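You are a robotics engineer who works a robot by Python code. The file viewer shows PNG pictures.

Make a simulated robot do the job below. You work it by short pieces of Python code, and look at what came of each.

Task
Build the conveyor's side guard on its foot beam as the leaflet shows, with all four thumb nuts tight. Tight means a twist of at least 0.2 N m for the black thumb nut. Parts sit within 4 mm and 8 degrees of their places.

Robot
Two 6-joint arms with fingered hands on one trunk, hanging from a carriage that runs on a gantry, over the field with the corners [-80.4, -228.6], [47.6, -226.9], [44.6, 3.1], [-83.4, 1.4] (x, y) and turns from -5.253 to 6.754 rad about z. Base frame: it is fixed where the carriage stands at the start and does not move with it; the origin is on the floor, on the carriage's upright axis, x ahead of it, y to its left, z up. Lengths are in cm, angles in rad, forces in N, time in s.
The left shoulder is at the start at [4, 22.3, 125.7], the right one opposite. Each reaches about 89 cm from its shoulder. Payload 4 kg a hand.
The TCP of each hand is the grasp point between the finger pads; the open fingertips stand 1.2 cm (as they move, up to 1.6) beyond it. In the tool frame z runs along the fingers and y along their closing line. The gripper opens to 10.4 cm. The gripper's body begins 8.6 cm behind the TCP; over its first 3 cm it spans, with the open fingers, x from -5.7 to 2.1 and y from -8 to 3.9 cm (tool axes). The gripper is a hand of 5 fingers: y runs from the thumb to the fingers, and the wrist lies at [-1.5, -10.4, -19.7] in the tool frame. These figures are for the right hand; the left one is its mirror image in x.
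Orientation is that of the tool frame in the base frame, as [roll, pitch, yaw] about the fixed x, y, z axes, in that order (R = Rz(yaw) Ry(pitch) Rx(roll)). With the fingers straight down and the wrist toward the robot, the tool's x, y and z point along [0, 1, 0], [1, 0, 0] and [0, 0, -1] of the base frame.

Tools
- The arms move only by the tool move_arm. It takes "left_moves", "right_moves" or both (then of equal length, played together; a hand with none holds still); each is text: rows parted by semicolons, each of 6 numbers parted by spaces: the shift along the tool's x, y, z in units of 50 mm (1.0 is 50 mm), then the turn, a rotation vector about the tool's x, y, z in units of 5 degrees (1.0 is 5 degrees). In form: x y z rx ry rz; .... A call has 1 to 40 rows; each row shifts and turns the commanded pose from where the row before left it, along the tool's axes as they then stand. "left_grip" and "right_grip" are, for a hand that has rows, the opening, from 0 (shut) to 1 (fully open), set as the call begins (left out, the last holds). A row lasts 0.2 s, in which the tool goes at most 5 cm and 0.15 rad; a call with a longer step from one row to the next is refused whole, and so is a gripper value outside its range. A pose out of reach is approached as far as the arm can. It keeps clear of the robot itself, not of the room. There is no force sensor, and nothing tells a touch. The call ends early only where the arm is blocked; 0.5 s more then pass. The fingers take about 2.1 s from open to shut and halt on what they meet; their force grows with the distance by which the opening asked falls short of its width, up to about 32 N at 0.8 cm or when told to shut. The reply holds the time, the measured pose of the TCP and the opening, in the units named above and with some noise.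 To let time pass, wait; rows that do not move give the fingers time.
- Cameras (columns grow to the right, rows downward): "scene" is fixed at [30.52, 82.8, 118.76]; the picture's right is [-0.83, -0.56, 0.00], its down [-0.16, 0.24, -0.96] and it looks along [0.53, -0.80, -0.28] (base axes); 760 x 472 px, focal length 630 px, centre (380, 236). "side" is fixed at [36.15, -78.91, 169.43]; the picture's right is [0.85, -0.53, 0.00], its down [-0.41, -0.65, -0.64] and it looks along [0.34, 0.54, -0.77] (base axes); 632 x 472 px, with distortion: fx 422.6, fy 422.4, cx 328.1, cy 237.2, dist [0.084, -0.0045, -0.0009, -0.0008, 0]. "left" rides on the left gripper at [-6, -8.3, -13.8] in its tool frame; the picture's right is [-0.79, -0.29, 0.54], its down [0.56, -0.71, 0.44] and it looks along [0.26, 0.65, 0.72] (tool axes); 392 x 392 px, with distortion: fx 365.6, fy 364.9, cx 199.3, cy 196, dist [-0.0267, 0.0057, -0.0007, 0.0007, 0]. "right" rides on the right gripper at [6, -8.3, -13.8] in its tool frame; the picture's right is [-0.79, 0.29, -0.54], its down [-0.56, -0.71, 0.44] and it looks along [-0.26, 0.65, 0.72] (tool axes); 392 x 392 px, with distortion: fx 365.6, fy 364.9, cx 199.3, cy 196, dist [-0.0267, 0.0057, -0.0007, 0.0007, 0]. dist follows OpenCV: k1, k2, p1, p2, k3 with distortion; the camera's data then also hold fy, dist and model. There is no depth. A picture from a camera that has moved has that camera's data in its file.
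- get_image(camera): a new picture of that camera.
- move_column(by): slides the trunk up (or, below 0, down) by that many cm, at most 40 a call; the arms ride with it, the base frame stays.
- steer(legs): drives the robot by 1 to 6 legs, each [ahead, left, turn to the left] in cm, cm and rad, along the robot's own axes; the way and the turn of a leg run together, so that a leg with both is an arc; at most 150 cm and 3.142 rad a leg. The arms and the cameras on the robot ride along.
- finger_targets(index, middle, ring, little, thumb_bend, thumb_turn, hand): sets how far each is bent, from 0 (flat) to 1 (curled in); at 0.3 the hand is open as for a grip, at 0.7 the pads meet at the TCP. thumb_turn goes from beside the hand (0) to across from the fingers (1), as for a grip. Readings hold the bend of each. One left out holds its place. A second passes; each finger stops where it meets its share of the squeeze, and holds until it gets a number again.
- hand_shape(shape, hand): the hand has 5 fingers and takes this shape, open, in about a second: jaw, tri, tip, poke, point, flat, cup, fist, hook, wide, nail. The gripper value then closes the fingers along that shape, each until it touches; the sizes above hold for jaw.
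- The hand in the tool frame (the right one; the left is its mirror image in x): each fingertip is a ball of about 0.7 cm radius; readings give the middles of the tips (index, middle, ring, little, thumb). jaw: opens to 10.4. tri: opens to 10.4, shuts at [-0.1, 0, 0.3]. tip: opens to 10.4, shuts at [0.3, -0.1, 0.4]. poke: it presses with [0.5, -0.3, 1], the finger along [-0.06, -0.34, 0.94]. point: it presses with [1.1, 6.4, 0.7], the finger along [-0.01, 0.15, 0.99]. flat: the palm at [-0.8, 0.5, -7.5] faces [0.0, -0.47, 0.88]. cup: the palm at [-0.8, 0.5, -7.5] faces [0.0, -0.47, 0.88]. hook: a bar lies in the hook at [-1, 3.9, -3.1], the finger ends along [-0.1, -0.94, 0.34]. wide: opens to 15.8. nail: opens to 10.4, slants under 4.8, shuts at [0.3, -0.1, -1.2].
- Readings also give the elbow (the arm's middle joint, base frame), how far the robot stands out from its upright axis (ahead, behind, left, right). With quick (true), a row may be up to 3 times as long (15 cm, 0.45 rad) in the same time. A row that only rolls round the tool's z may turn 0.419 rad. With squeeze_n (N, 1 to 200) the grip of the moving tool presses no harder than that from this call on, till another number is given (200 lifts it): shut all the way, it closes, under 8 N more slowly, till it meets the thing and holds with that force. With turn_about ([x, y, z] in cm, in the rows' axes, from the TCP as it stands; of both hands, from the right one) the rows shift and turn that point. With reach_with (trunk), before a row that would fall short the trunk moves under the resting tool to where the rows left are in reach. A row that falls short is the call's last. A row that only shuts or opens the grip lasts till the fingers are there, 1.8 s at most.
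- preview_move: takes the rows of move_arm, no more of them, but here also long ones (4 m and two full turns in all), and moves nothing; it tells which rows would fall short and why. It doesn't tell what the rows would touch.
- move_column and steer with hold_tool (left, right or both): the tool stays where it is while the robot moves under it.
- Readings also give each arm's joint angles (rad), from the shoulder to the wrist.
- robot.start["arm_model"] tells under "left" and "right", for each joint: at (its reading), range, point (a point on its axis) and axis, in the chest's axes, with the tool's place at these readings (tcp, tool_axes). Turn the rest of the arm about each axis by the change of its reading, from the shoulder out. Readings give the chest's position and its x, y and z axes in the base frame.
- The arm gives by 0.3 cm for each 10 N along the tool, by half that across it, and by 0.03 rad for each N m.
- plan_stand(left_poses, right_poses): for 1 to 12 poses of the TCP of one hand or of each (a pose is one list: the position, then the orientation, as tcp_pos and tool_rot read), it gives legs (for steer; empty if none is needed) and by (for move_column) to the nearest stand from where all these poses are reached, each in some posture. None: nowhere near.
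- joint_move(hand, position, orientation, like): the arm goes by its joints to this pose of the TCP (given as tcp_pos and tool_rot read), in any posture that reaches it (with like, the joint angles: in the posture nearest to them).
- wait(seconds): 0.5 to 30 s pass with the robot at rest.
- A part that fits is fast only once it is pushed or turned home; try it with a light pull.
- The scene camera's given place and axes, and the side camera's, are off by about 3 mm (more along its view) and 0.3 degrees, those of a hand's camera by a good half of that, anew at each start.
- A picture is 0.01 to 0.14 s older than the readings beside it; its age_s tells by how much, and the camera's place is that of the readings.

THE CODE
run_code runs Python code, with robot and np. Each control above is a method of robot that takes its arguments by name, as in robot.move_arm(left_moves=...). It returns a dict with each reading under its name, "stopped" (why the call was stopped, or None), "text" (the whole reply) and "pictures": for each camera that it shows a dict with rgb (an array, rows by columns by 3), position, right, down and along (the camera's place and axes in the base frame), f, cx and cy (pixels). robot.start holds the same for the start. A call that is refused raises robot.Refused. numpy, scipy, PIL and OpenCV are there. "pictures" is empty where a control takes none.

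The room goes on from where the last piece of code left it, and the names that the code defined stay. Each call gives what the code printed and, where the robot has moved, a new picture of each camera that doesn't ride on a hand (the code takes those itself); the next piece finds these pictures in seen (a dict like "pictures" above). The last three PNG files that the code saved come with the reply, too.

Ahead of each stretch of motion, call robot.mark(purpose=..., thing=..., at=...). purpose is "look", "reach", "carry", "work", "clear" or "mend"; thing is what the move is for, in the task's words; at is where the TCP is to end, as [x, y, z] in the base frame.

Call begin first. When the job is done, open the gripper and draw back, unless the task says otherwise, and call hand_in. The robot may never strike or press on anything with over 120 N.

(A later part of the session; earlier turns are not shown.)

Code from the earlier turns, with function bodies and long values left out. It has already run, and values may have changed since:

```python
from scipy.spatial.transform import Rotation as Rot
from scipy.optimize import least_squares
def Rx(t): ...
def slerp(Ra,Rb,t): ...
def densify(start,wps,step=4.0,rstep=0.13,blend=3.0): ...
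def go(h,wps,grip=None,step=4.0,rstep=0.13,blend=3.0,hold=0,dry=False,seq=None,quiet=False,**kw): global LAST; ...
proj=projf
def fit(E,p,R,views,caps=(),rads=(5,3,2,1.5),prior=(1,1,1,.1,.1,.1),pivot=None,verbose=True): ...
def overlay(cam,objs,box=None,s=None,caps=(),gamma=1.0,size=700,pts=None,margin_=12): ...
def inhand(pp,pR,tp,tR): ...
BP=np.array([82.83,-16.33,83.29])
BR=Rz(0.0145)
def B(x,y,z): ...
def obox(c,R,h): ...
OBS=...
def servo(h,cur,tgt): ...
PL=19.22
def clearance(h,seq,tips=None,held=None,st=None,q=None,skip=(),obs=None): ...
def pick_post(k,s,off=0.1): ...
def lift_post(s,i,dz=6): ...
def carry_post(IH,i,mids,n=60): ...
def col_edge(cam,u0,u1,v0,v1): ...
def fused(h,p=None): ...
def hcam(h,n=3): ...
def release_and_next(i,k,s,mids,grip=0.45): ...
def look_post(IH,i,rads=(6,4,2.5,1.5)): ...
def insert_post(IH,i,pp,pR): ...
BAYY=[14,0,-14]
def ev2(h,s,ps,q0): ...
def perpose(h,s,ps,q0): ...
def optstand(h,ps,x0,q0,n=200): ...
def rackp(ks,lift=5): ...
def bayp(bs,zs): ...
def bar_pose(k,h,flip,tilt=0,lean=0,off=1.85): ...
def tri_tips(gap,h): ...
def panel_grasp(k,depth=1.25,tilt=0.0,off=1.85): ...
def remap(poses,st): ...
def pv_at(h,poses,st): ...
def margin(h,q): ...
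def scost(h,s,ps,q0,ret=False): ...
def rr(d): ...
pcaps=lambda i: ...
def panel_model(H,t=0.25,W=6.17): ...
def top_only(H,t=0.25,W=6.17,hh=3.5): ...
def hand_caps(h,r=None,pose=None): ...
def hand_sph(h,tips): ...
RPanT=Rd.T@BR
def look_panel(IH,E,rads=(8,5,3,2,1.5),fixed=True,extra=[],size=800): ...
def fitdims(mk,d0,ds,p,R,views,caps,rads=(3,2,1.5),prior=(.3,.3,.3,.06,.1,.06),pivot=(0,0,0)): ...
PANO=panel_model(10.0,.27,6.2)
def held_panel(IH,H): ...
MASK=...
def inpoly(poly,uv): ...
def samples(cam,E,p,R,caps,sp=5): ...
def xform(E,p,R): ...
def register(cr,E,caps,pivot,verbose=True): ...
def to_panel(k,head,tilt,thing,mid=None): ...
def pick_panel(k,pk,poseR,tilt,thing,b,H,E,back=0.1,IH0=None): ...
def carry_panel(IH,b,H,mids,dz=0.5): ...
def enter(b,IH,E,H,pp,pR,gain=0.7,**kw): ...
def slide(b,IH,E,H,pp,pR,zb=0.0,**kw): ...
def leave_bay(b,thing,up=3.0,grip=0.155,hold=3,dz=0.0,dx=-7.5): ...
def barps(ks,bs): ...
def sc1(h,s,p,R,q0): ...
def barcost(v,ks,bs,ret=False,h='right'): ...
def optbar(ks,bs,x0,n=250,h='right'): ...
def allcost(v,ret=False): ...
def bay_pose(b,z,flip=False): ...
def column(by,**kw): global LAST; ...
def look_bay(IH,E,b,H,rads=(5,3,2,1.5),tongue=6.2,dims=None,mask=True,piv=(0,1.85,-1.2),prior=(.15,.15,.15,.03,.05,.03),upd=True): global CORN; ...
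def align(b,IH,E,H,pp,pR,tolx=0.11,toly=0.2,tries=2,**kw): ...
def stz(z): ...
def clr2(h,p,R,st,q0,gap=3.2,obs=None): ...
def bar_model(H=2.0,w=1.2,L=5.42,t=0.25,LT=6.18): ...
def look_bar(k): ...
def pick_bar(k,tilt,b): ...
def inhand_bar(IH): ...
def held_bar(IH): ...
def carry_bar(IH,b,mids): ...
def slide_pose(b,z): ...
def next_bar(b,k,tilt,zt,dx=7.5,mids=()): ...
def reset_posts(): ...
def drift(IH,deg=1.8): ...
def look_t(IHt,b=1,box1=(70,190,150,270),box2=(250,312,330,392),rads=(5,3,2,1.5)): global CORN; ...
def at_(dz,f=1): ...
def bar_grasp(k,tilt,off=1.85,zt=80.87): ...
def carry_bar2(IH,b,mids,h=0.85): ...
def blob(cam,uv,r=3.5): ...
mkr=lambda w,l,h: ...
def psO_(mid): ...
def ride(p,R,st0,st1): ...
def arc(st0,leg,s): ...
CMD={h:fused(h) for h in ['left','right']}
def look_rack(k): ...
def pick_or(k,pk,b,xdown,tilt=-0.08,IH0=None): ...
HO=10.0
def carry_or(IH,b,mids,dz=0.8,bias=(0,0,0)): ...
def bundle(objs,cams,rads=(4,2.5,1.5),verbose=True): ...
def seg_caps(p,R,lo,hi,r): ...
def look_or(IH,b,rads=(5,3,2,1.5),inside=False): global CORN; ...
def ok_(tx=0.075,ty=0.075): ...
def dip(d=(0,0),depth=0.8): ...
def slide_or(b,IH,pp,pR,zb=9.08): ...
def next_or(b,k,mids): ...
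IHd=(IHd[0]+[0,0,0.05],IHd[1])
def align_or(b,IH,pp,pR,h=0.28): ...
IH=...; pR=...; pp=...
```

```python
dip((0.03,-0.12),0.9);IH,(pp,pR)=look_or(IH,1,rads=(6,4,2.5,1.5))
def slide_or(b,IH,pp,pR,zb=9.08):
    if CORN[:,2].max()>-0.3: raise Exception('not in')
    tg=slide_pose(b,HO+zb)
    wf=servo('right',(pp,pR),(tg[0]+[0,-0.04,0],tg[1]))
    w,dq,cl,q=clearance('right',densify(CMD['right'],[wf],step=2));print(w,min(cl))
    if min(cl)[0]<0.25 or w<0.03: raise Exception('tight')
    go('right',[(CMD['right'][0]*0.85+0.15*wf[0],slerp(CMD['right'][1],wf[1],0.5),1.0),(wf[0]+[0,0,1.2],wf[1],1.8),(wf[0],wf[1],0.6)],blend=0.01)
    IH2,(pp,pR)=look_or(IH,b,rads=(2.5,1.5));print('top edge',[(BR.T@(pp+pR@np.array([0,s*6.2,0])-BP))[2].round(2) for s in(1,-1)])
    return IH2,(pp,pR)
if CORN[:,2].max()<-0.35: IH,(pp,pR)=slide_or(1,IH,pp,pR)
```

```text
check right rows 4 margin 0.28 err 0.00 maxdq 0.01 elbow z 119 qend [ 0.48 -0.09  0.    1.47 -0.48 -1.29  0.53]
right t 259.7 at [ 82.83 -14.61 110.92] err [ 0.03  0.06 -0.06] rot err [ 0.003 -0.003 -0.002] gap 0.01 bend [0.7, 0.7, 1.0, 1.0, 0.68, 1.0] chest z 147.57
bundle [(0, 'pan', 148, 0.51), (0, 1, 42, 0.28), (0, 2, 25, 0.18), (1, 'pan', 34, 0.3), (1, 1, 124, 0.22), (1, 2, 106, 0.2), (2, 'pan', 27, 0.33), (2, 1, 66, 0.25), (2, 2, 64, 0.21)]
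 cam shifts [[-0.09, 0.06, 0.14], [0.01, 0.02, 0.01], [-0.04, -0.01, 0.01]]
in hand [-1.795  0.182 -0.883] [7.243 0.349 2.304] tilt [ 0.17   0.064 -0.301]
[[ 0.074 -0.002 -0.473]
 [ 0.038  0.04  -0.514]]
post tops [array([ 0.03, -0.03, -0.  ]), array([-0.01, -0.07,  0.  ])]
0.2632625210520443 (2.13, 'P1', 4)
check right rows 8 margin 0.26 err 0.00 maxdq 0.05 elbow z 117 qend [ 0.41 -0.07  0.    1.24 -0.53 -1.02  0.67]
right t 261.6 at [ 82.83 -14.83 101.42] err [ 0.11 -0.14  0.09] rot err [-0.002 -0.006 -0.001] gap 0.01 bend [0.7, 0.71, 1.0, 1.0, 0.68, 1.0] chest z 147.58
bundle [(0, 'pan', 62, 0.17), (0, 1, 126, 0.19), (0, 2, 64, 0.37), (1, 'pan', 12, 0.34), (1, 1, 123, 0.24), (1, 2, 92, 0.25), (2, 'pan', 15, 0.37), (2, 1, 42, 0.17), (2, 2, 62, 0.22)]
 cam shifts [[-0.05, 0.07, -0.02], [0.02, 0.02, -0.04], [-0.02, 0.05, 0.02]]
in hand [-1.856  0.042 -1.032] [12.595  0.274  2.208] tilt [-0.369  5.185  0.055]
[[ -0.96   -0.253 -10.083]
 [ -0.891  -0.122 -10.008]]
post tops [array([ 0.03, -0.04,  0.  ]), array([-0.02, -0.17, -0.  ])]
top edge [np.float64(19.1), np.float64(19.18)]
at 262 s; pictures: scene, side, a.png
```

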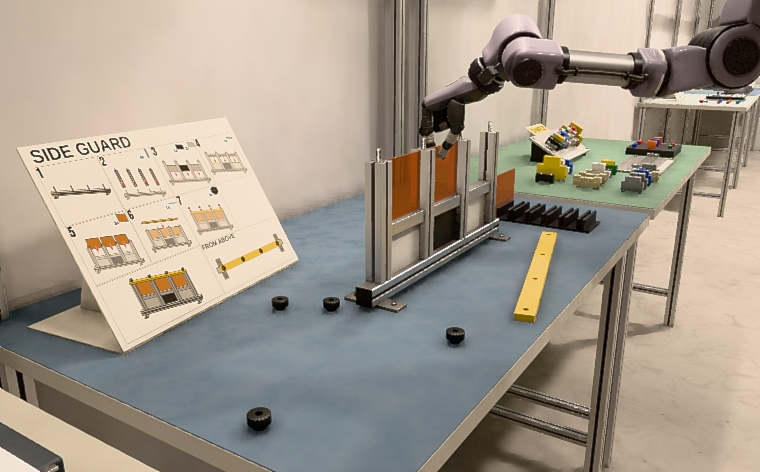

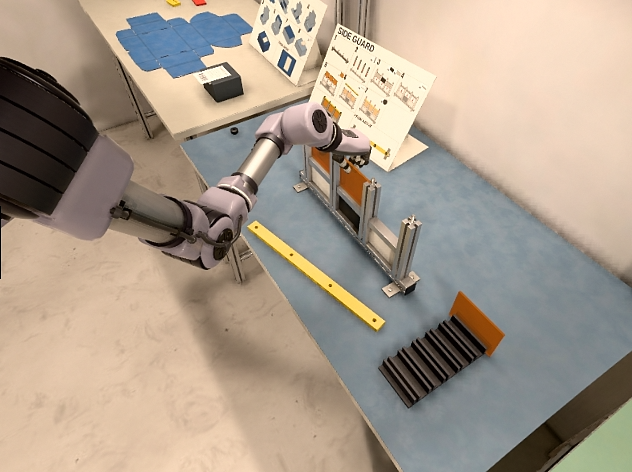

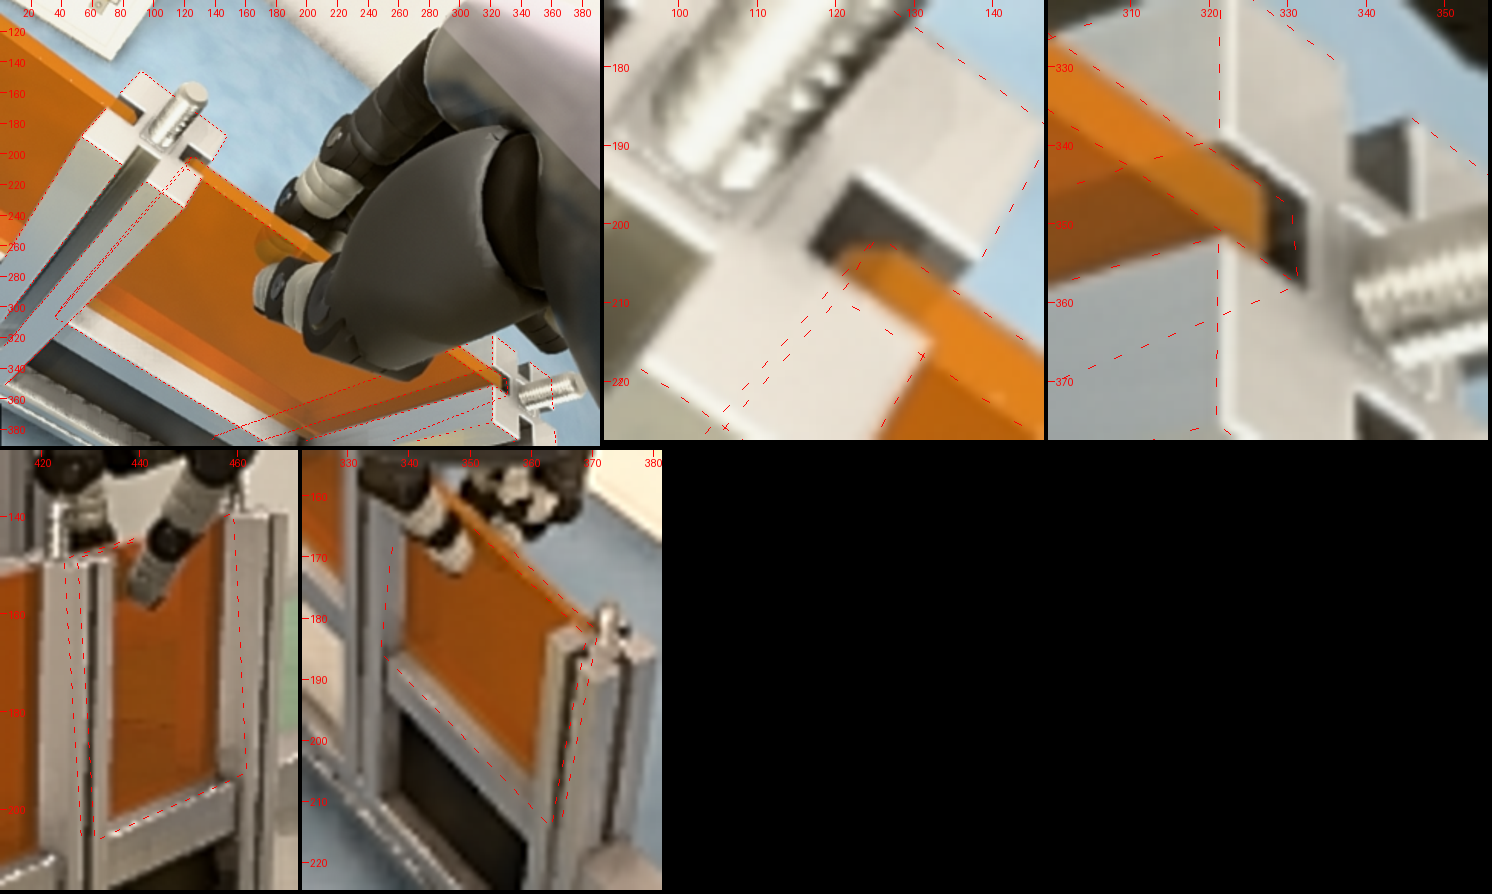

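```python
OBS['up1']=obox(B(0,BAYY[1],14.1),BR,(.27,6.2,5))
pk,poseR=next_or(1,'O3',[[81,-17.5,107.2,.1],[78.5,-30,107.6,.4],[79.5,-43,106,.7],[84,-51,100,.9]])
```

```text
0.26447948287304096 0.1625643044640277 [(0.28, 'up1', 0), (1.3, 'up1', 1), (3.3, 'up1', 2), (1.76, 'S2', 3), (2.34, 'S2', 4), (5.13, 'S2', 5), (3.69, 'S3', 6), (2.08, 'S3', 7), (2.59, 'S3', 8), (4.33, 'P3', 9), (6.71, 'P3', 10), (9.27, 'P3', 11), (6.81, 'O3', 12), (4.51, 'O3', 13), (2.65, 'O3', 14), (1.28, 'O3', 15)]
check right rows 3 margin 0.27 err 0.00 maxdq 0.01 elbow z 117 qend [ 0.41 -0.07  0.    1.24 -0.53 -1.02  0.67]
right t 263.2 at [ 82.75 -14.93 101.27] err [ 0.03 -0.24 -0.06] rot err [-0.003 -0.004  0.   ] gap 1.66 bend [0.64, 0.64, 0.95, 0.96, 0.64, 1.0] chest z 147.57
check right rows 16 margin 0.26 err 0.00 maxdq 0.16 elbow z 115 qend [ 0.02  0.7   0.    1.11  0.4  -0.57  0.51]
right t 266.9 at [ 87.4  -55.67  92.45] err [-0.06 -0.21 -0.22] rot err [ 0.004 -0.001  0.002] gap 1.65 bend [0.64, 0.64, 0.95, 0.96, 0.64, 1.0] chest z 147.58
fit n [60] rms px [0.46] dx [ 0.068 -0.122 -0.101 -0.001  0.008  0.006] sd [0.028 0.013 0.05  0.005 0.01  0.003]
O3 [ 87.548 -57.462  90.269] [-0.001  0.018  0.018] tool [ 87.362 -55.693  92.484] cmd [ 87.458 -55.463  92.669] fused [ 87.362 -55.693  92.484]
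at 267 s; pictures: scene, side, a.png
```

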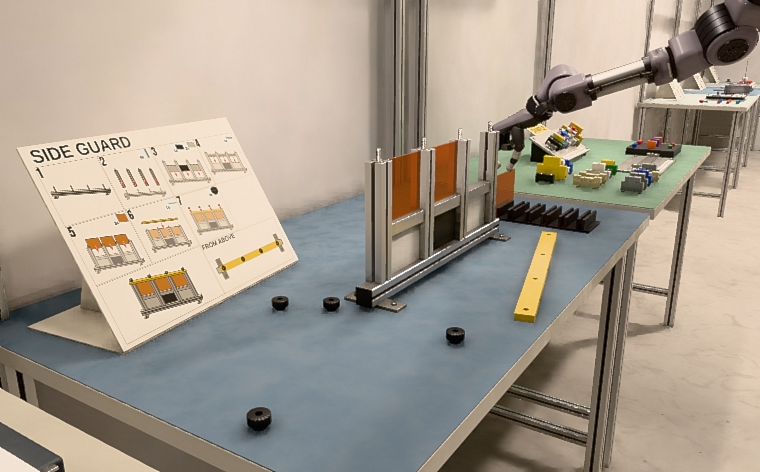

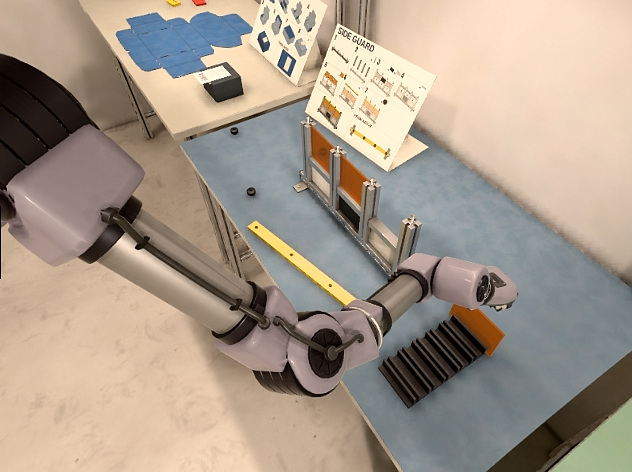

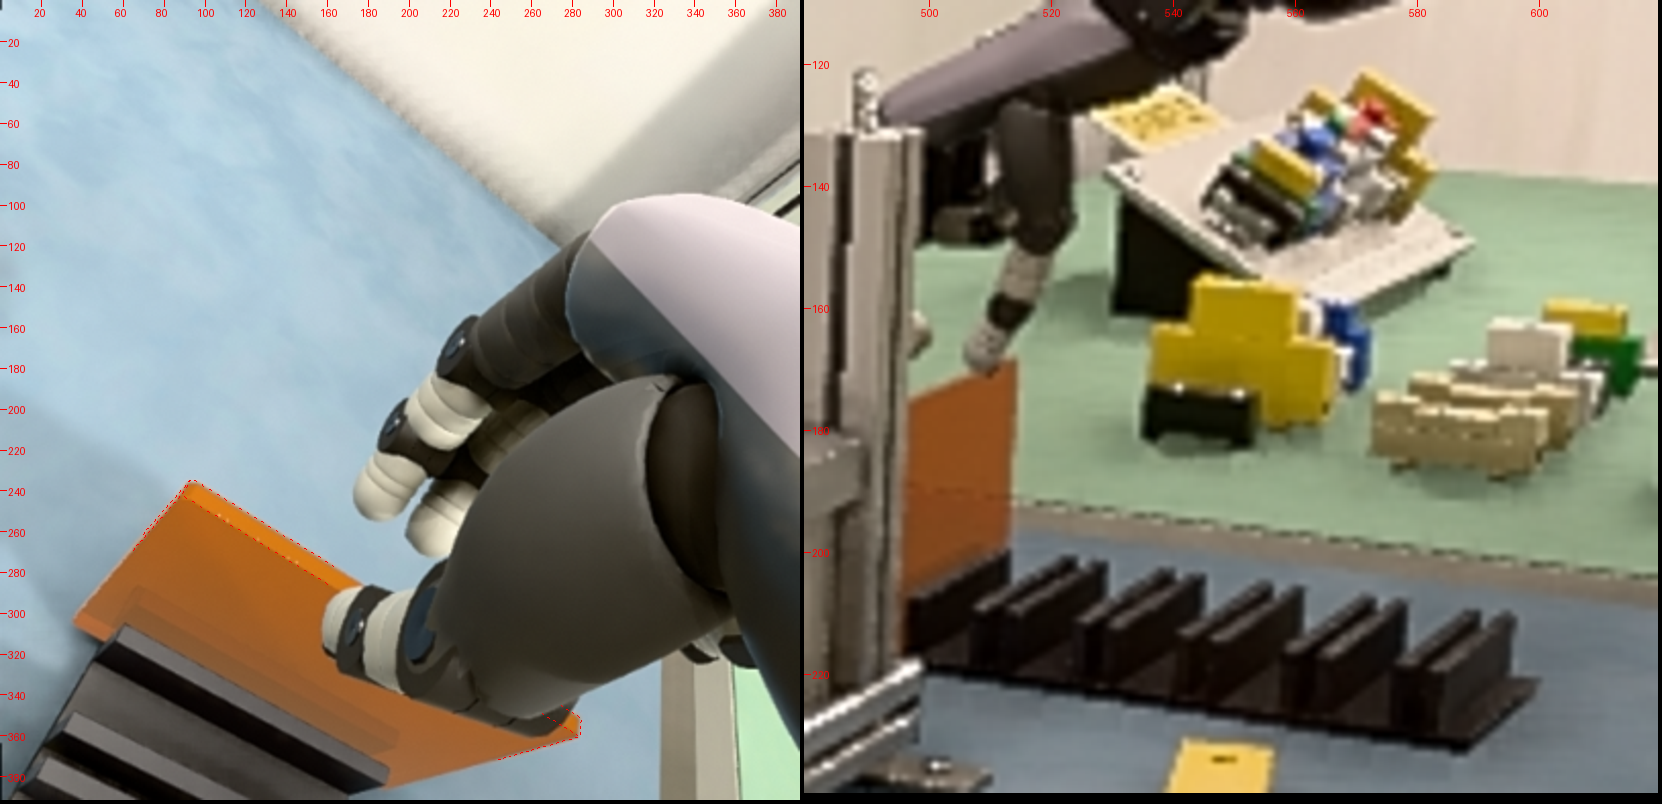

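```python
IH=pick_or('O3',np.array([87.5,-57.36]),2,87.45,IH0=(np.array([-1.85,0.2,-0.95]),Rx(0.1)@RPanT))
```

```text
check right rows 3 margin 0.92 err 0.00 maxdq 0.06 elbow z 120 qend [ 0.1   0.64  0.    0.96  0.41 -0.48  0.41]
right t 267.8 at [ 87.54 -55.49  89.3 ] err [ 0.12  0.02 -0.17] rot err [0.005 0.    0.001] gap 1.65 bend [0.64, 0.64, 0.95, 0.96, 0.64, 1.0] chest z 147.58
check right rows 3 margin 0.92 err 0.00 maxdq 0.02 elbow z 120 qend [ 0.1   0.64  0.    0.95  0.41 -0.48  0.41]
right t 269.5 at [ 87.54 -55.52  89.31] err [ 0.07 -0.01 -0.16] rot err [ 0.003 -0.     0.001] gap 0.0 bend [0.7, 0.7, 0.98, 0.99, 0.7, 1.0] chest z 147.57
check right rows 5 margin 0.96 err 0.00 maxdq 0.07 elbow z 121 qend [-0.02  0.74  0.    1.2   0.4  -0.61  0.56]
right t 271.0 at [ 87.21 -55.39  94.42] err [-0.06  0.12 -0.05] rot err [0.004 0.001 0.001] gap 0.0 bend [0.7, 0.7, 1.0, 1.0, 0.7, 1.0] chest z 147.57
[[0.55, 0.72, 0.41], [-1.02, 0.52, 0.33], [-2.66, -0.51, -6.65], [-4.26, -0.76, -7.18], [0.01, -0.66, 0.29]]
fit n [131, 27, 19] rms px [0.78, 0.35, 0.69] dx [-0.394  0.216  0.73   0.019  0.004 -0.03 ] sd [0.021 0.009 0.028 0.002 0.002 0.002]
in hand [-1.65  -0.186 -1.677] [5.94  1.042 1.752]
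at 271 s; pictures: scene, side, a.png
```

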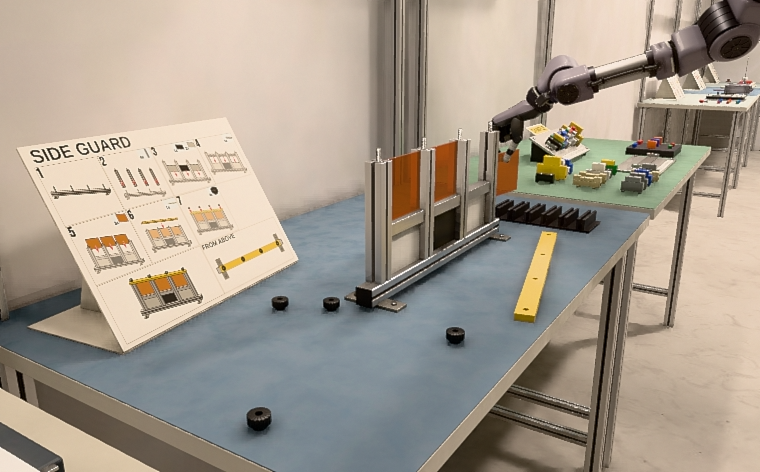

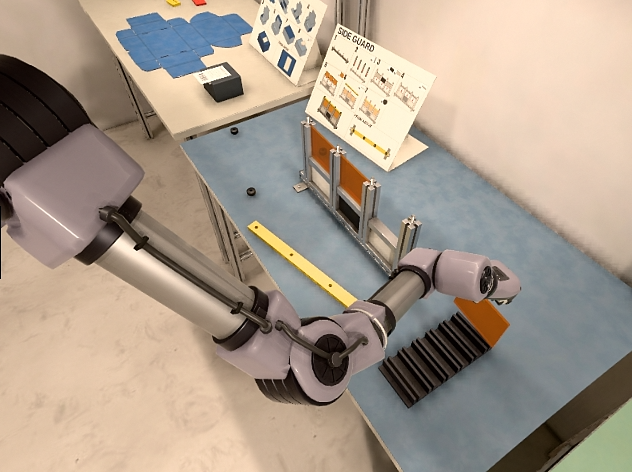

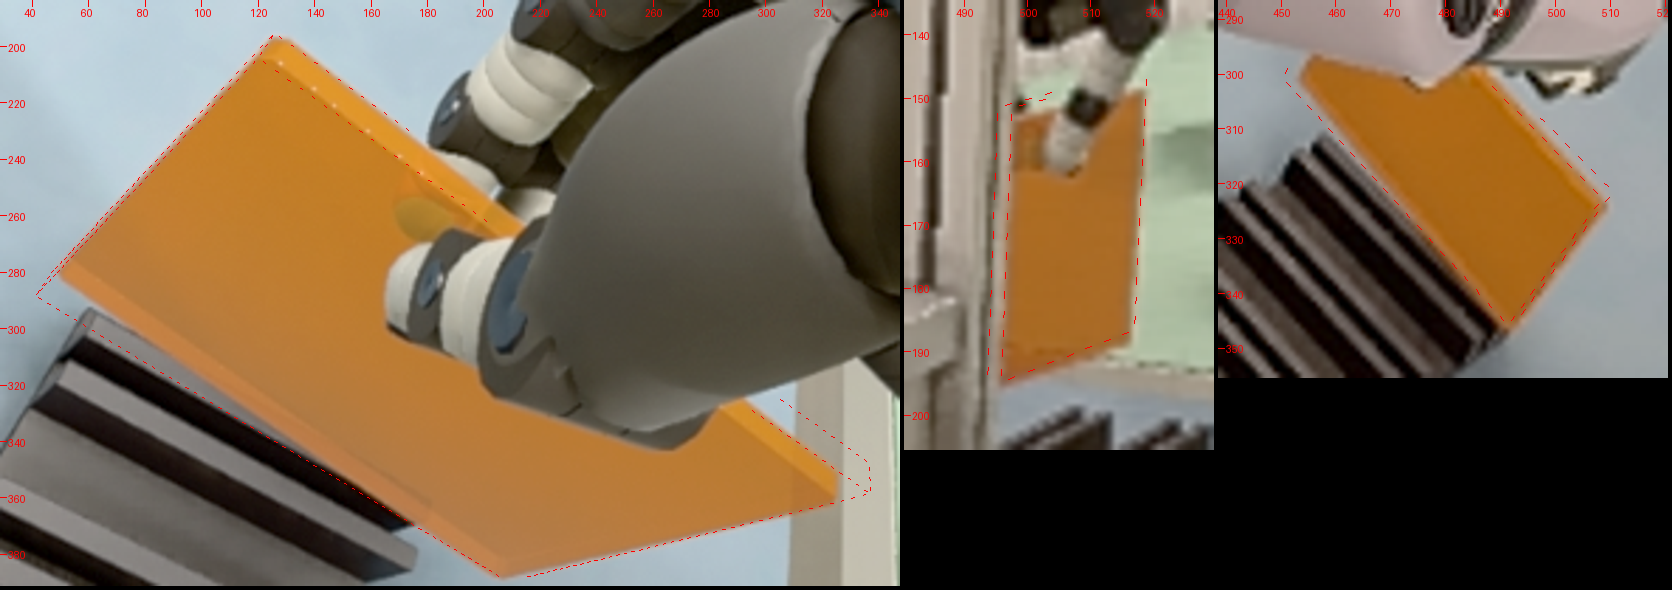

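```python
cr,(tp,tR)=hcam('right',3);caps=hand_caps('right',pose=(tp,tR));cr['mask']=MASK['right'];cr['own']=caps
Xc=np.array([[.25,6.2,0],[-.25,6.2,-10],[-.25,-6.2,-10],[-.25,-6.2,0]]);Uc=np.array([[126,196],[49,281],[206,388],[325,361]])-0.0
IH0=(np.array([-1.85,0.2,-0.95]),Rx(0.1)@RPanT);p0,R0=tp+tR@IH0[0],tR@IH0[1]
f=lambda x:np.r_[(proj(cr,Xc@(Rot.from_rotvec(x[3:]).as_matrix()@R0).T+p0+x[:3])-Uc).ravel(),x[:3]/0.3]
r=least_squares(f,np.zeros(6));print(r.fun.round(1));p1,R1=p0+r.x[:3],Rot.from_rotvec(r.x[3:]).as_matrix()@R0
pp,pR=fit(PANO,p1,R1,[cr],caps,rads=(2.5,1.5),prior=(.15,.15,.15,.03,.06,.03),pivot=(0,1.85,-1.2))
IH=inhand(pp,pR,tp,tR);print('in hand',IH[0],np.degrees(Rot.from_matrix(IH[1]@RPanT.T).as_rotvec()))
overlay(cr,[(PANO,pp,pR)],caps=caps,size=900).save('a.png')
```

```text
[-0.1 -0.1  0.4  0.3 -0.7 -0.2  0.4 -0.  -0.2  0.3 -0.4]
fit n [131] rms px [0.34] dx [-0.069  0.056  0.169  0.008  0.005 -0.004] sd [0.015 0.008 0.021 0.002 0.001 0.001]
in hand [-1.698  0.068 -1.003] [4.92  0.61  5.158]
at 271 s; pictures: a.png
```

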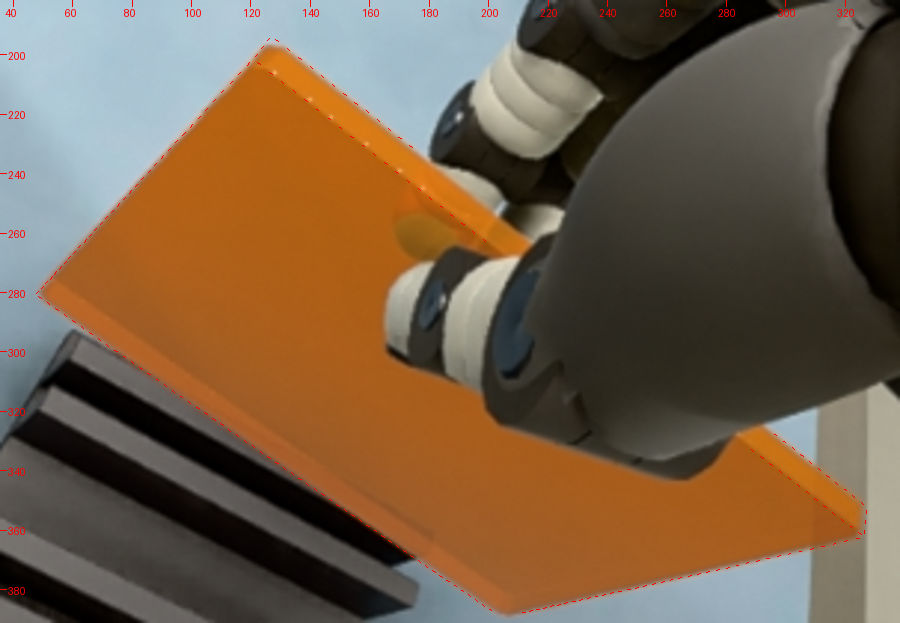

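```python
IHd=drift(IH,1.5);IHd=(IHd[0]+[0,0.08,0.1],Rx(0.01)@IHd[1]);reset_posts()
carry_or(IHd,2,[[82.5,-52,100.5,.2],[78,-44,107.5,.5],[78.5,-35,113.7,.8],[81.5,-30,115.6,1]],bias=(0.05,-0.05,-0.1))
IH,(pp,pR)=look_or(IHd,2,rads=(7,4,2.5,1.5))
```

```text
0.45544900096024854 0.22107195883547415 [(2.55, 'P3', 4), (2.62, 'P3', 5), (2.67, 'P3', 6), (3.03, 'S3', 7), (1.91, 'S3', 8), (1.32, 'S3', 9), (0.58, 'S3', 10), (0.31, 'S3', 11), (0.31, 'S3', 12)] (1.91, 'S3', 8)
check right rows 13 margin 0.46 err 0.00 maxdq 0.22 elbow z 117 qend [ 0.27  0.3   0.    1.8  -0.04 -1.42  0.47]
right t 274.0 at [ 82.7  -28.65 112.13] err [-0.21  0.12 -0.1 ] rot err [ 0.006 -0.005 -0.005] gap 0.0 bend [0.7, 0.7, 1.0, 1.0, 0.7, 1.0] chest z 147.57
bundle [(0, 'pan', 132, 0.37), (0, 2, 42, 0.28), (0, 3, 22, 0.22), (1, 'pan', 29, 0.34), (1, 2, 101, 0.25), (1, 3, 103, 0.23), (2, 'pan', 31, 0.2), (2, 2, 63, 0.19), (2, 3, 78, 0.2)]
 cam shifts [[-0.12, 0.08, 0.11], [0.0, 0.04, 0.05], [0.0, 0.02, 0.01]]
in hand [-1.731  0.045 -1.022] [4.765 0.876 5.474] tilt [ 0.951 -0.882  1.179]
[[-0.097  0.099  0.937]
 [ 0.132  0.149  0.727]]
post tops [array([-0.01, -0.04, -0.  ]), array([ 0.02, -0.08,  0.  ])]
at 274 s; pictures: scene, side, a.png
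```

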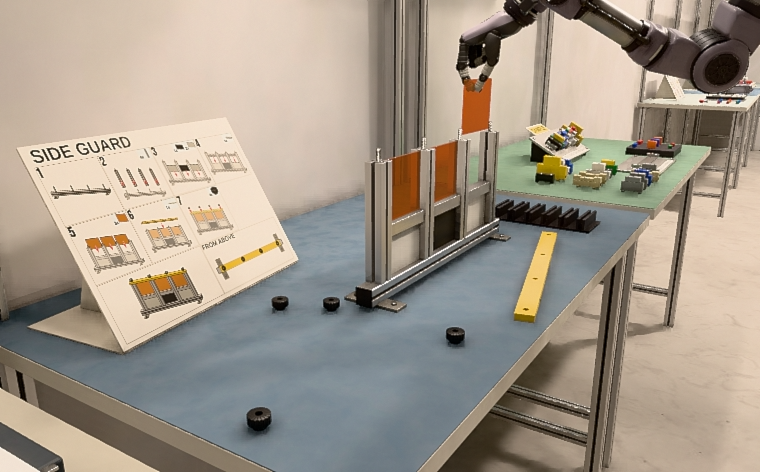

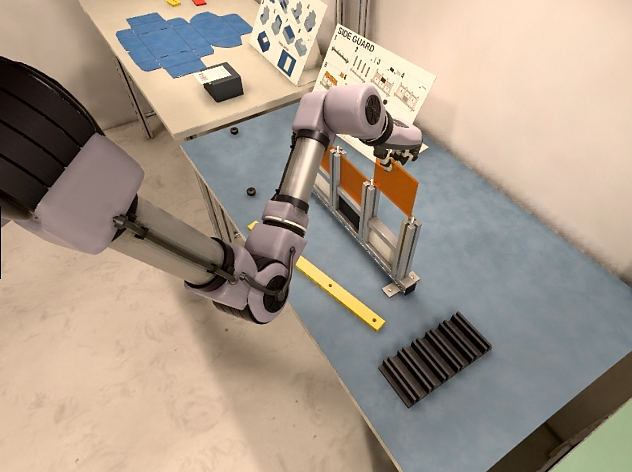

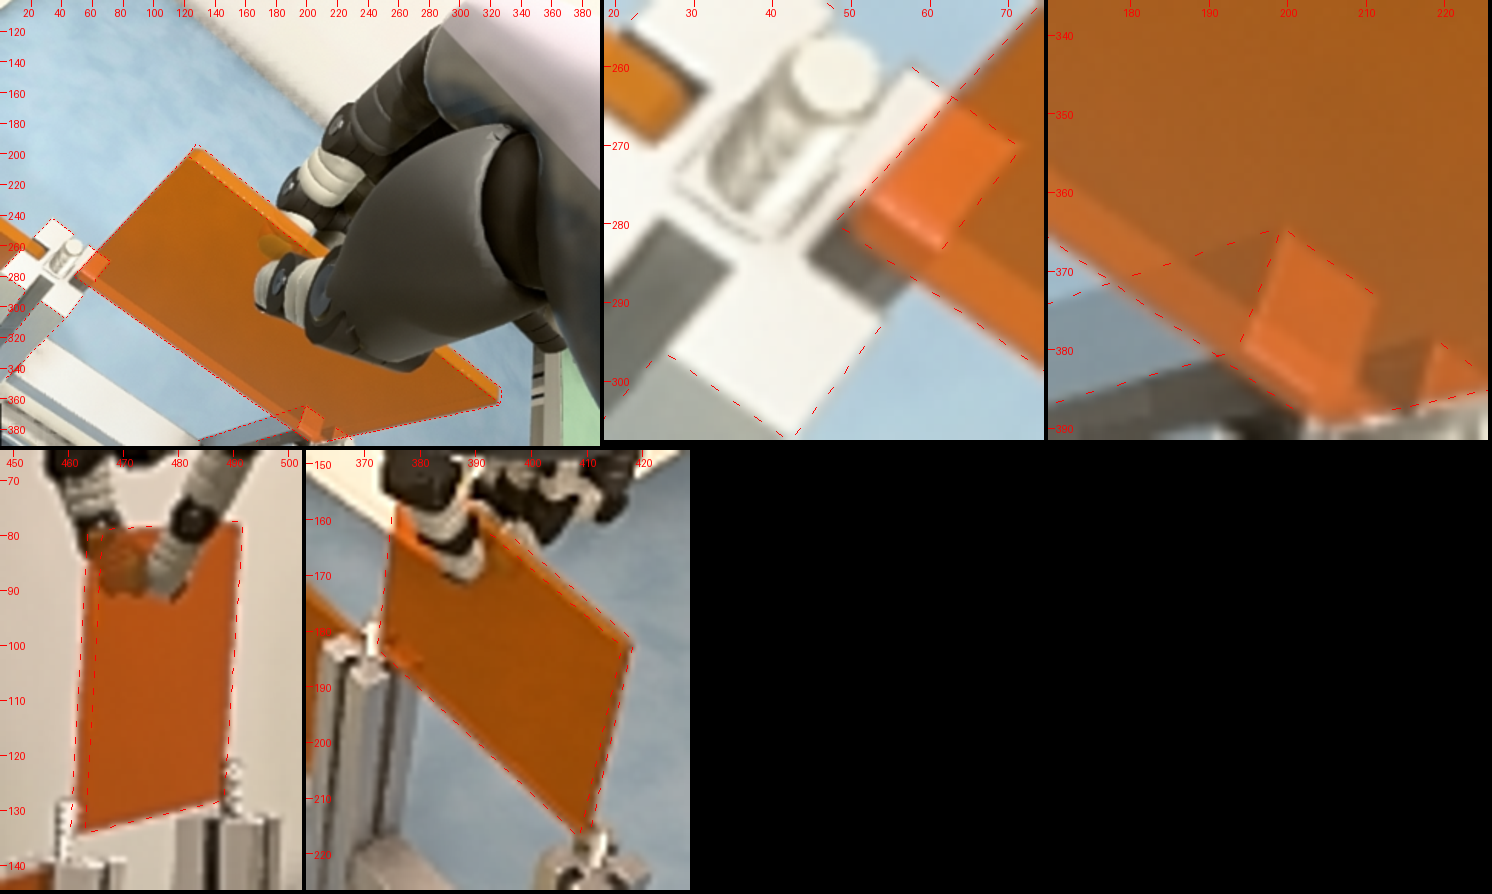

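```python
IH,(pp,pR)=align_or(2,IH,pp,pR)
if ok_(0.1,0.16) and abs(CORN[0,0]-CORN[1,0])<0.1:
    dip((-0.7*CORN[:,0].mean(),-0.7*CORN[:,1].mean()),0.9);IH,(pp,pR)=look_or(IH,2,rads=(6,4,2.5,1.5))
    if CORN[:,2].max()<-0.35: IH,(pp,pR)=slide_or(2,IH,pp,pR)
```

```text
check right rows 3 margin 0.58 err 0.00 maxdq 0.02 elbow z 117 qend [ 0.29  0.28  0.    1.77 -0.07 -1.43  0.47]
right t 274.6 at [ 82.79 -28.64 111.6 ] err [-0.28  0.11 -0.05] rot err [ 0.008 -0.003 -0.002] gap 0.0 bend [0.7, 0.7, 1.0, 1.0, 0.7, 1.0] chest z 147.57
bundle [(0, 'pan', 133, 0.44), (0, 2, 42, 0.27), (0, 3, 24, 0.2), (1, 'pan', 31, 0.45), (1, 2, 100, 0.25), (1, 3, 103, 0.23), (2, 'pan', 31, 0.27), (2, 2, 65, 0.23), (2, 3, 79, 0.19)]
 cam shifts [[0.03, 0.04, 0.21], [-0.0, 0.03, 0.06], [0.0, 0.01, 0.01]]
in hand [-1.733  0.058 -1.002] [4.763 0.786 5.54 ] tilt [-0.2    0.044  0.222]
[[ 0.083 -0.089  0.299]
 [ 0.106 -0.029  0.336]]
post tops [array([-0.01, -0.03, -0.  ]), array([ 0.02, -0.09,  0.  ])]
at 275 s; pictures: scene, side, a.png
```

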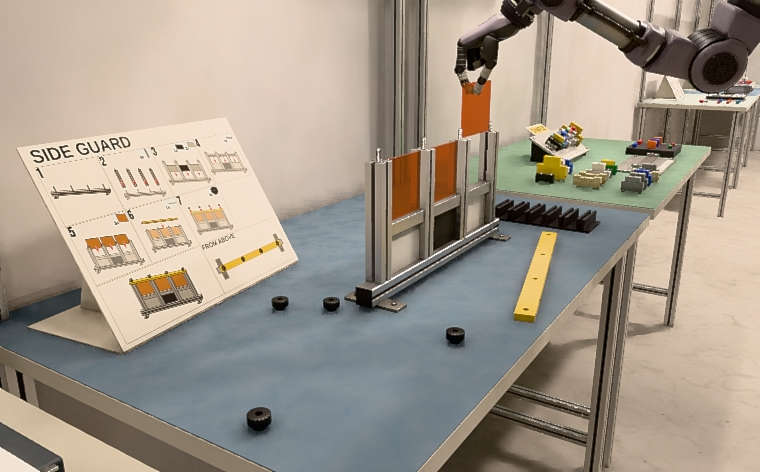

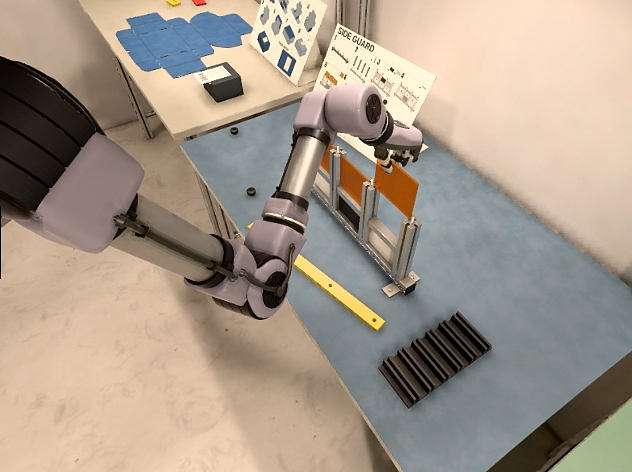

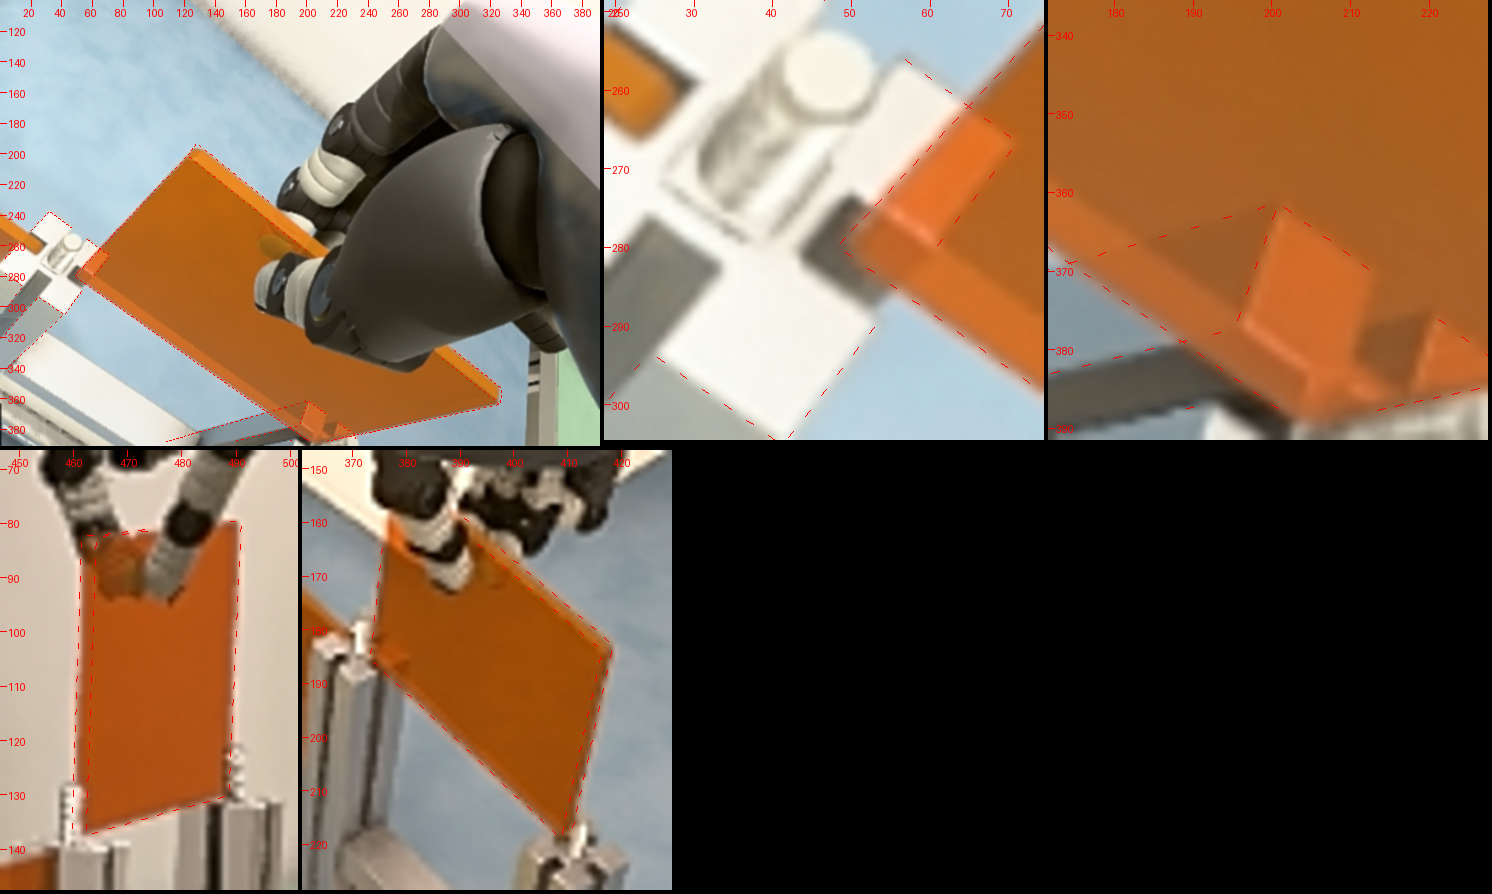

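```python
dip((-0.1,0.05),0.9);IH,(pp,pR)=look_or(IH,2,rads=(6,4,2.5,1.5))
if CORN[:,2].max()<-0.35: IH,(pp,pR)=slide_or(2,IH,pp,pR)
```

```text
check right rows 4 margin 0.58 err 0.00 maxdq 0.01 elbow z 117 qend [ 0.28  0.28  0.    1.76 -0.08 -1.4   0.47]
right t 275.7 at [ 82.75 -28.49 110.8 ] err [-0.21  0.2   0.05] rot err [ 0.007 -0.004  0.001] gap 0.0 bend [0.7, 0.71, 1.0, 1.0, 0.7, 1.0] chest z 147.58
bundle [(0, 'pan', 126, 0.39), (0, 2, 48, 0.29), (0, 3, 23, 0.24), (1, 'pan', 30, 0.38), (1, 2, 99, 0.24), (1, 3, 102, 0.24), (2, 'pan', 28, 0.2), (2, 2, 65, 0.23), (2, 3, 78, 0.2)]
 cam shifts [[-0.0, -0.0, 0.2], [-0.0, 0.04, 0.01], [-0.02, -0.01, 0.01]]
in hand [-1.603  0.022 -1.155] [ 4.831 -4.727  6.534] tilt [-5.623 -0.303 -0.961]
[[ 0.123 -0.844 -0.938]
 [-0.119 -0.374  0.259]]
post tops [array([-0.03, -0.03, -0.  ]), array([-0.  , -0.44, -0.  ])]
at 276 s; pictures: scene, side, a.png
```

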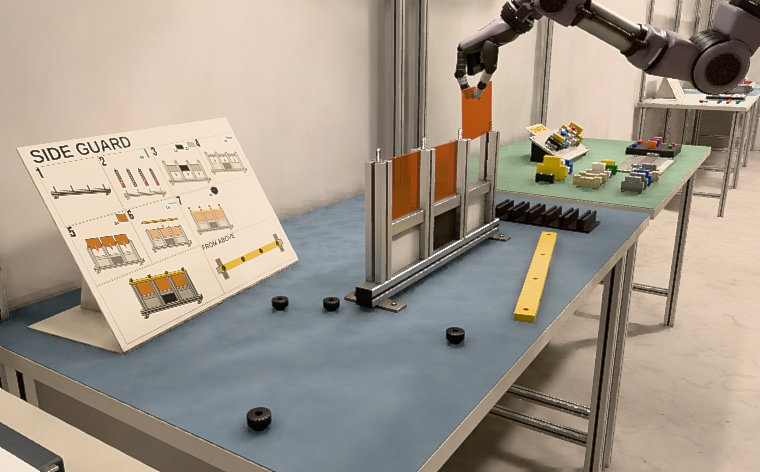

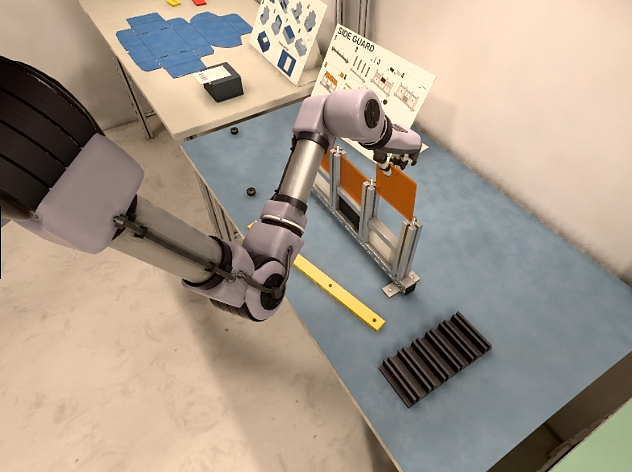

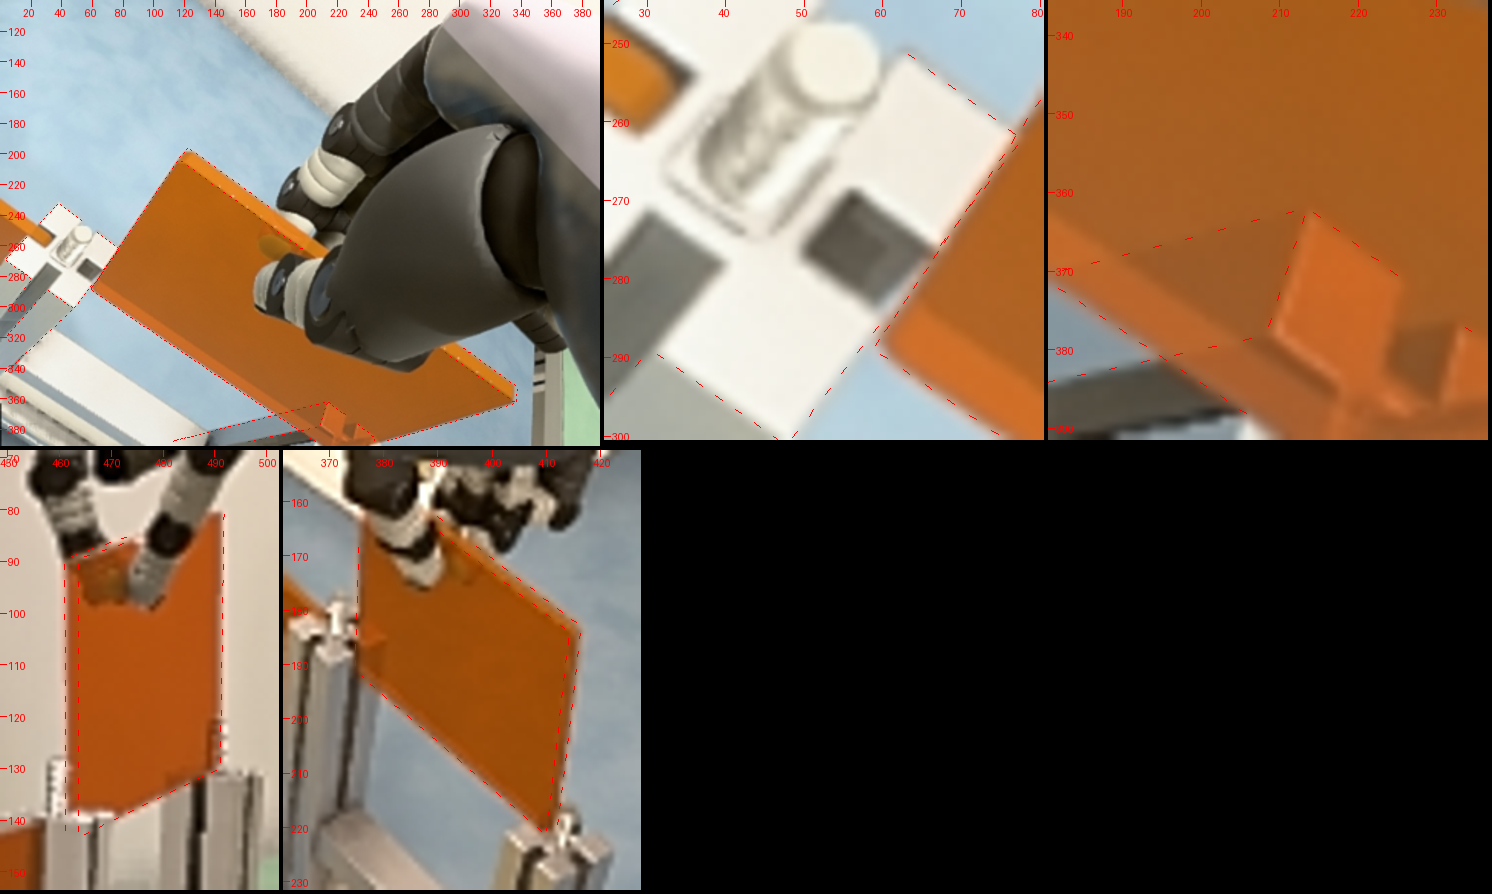

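```python
robot.mark(purpose='mend',thing='orange panel',at=(CMD['right'][0]+[0,0,1.4]).tolist())
p0_,R0_=CMD['right']
go('right',None,seq=[(p0_+[0,0,z],R0_) for z in(.4,.9,1.4)],hold=1)
IHg=((IH[0]+np.array([-1.733,0.058,-1.002]))/2,Rot.from_rotvec(np.radians([4.8,-1.5,6])).as_matrix()@RPanT)
IH,(pp,pR)=look_or(IHg,2,rads=(10,6,4,2.5,1.5))
```

```text
check right rows 4 margin 0.57 err 0.00 maxdq 0.02 elbow z 117 qend [ 0.29  0.28  0.    1.78 -0.07 -1.44  0.47]
right t 276.7 at [ 82.84 -28.69 112.13] err [-0.13  0.   -0.02] rot err [ 0.005 -0.005 -0.001] gap 0.0 bend [0.7, 0.71, 1.0, 1.0, 0.7, 1.0] chest z 147.57
bundle [(0, 'pan', 129, 0.36), (0, 2, 37, 0.26), (0, 3, 28, 0.32), (1, 'pan', 31, 0.39), (1, 2, 99, 0.22), (1, 3, 103, 0.22), (2, 'pan', 32, 0.2), (2, 2, 64, 0.19), (2, 3, 79, 0.21)]
 cam shifts [[-0.07, 0.02, 0.1], [-0.0, 0.04, 0.04], [-0.0, 0.01, 0.03]]
in hand [-1.725 -0.019 -1.016] [4.173 0.185 6.637] tilt [-0.695 -0.665 -0.813]
[[ 0.111 -0.249  0.701]
 [-0.1   -0.223  0.843]]
post tops [array([-0.02, -0.04, -0.  ]), array([ 0.02, -0.07,  0.  ])]
at 277 s; pictures: scene, side, a.png
```

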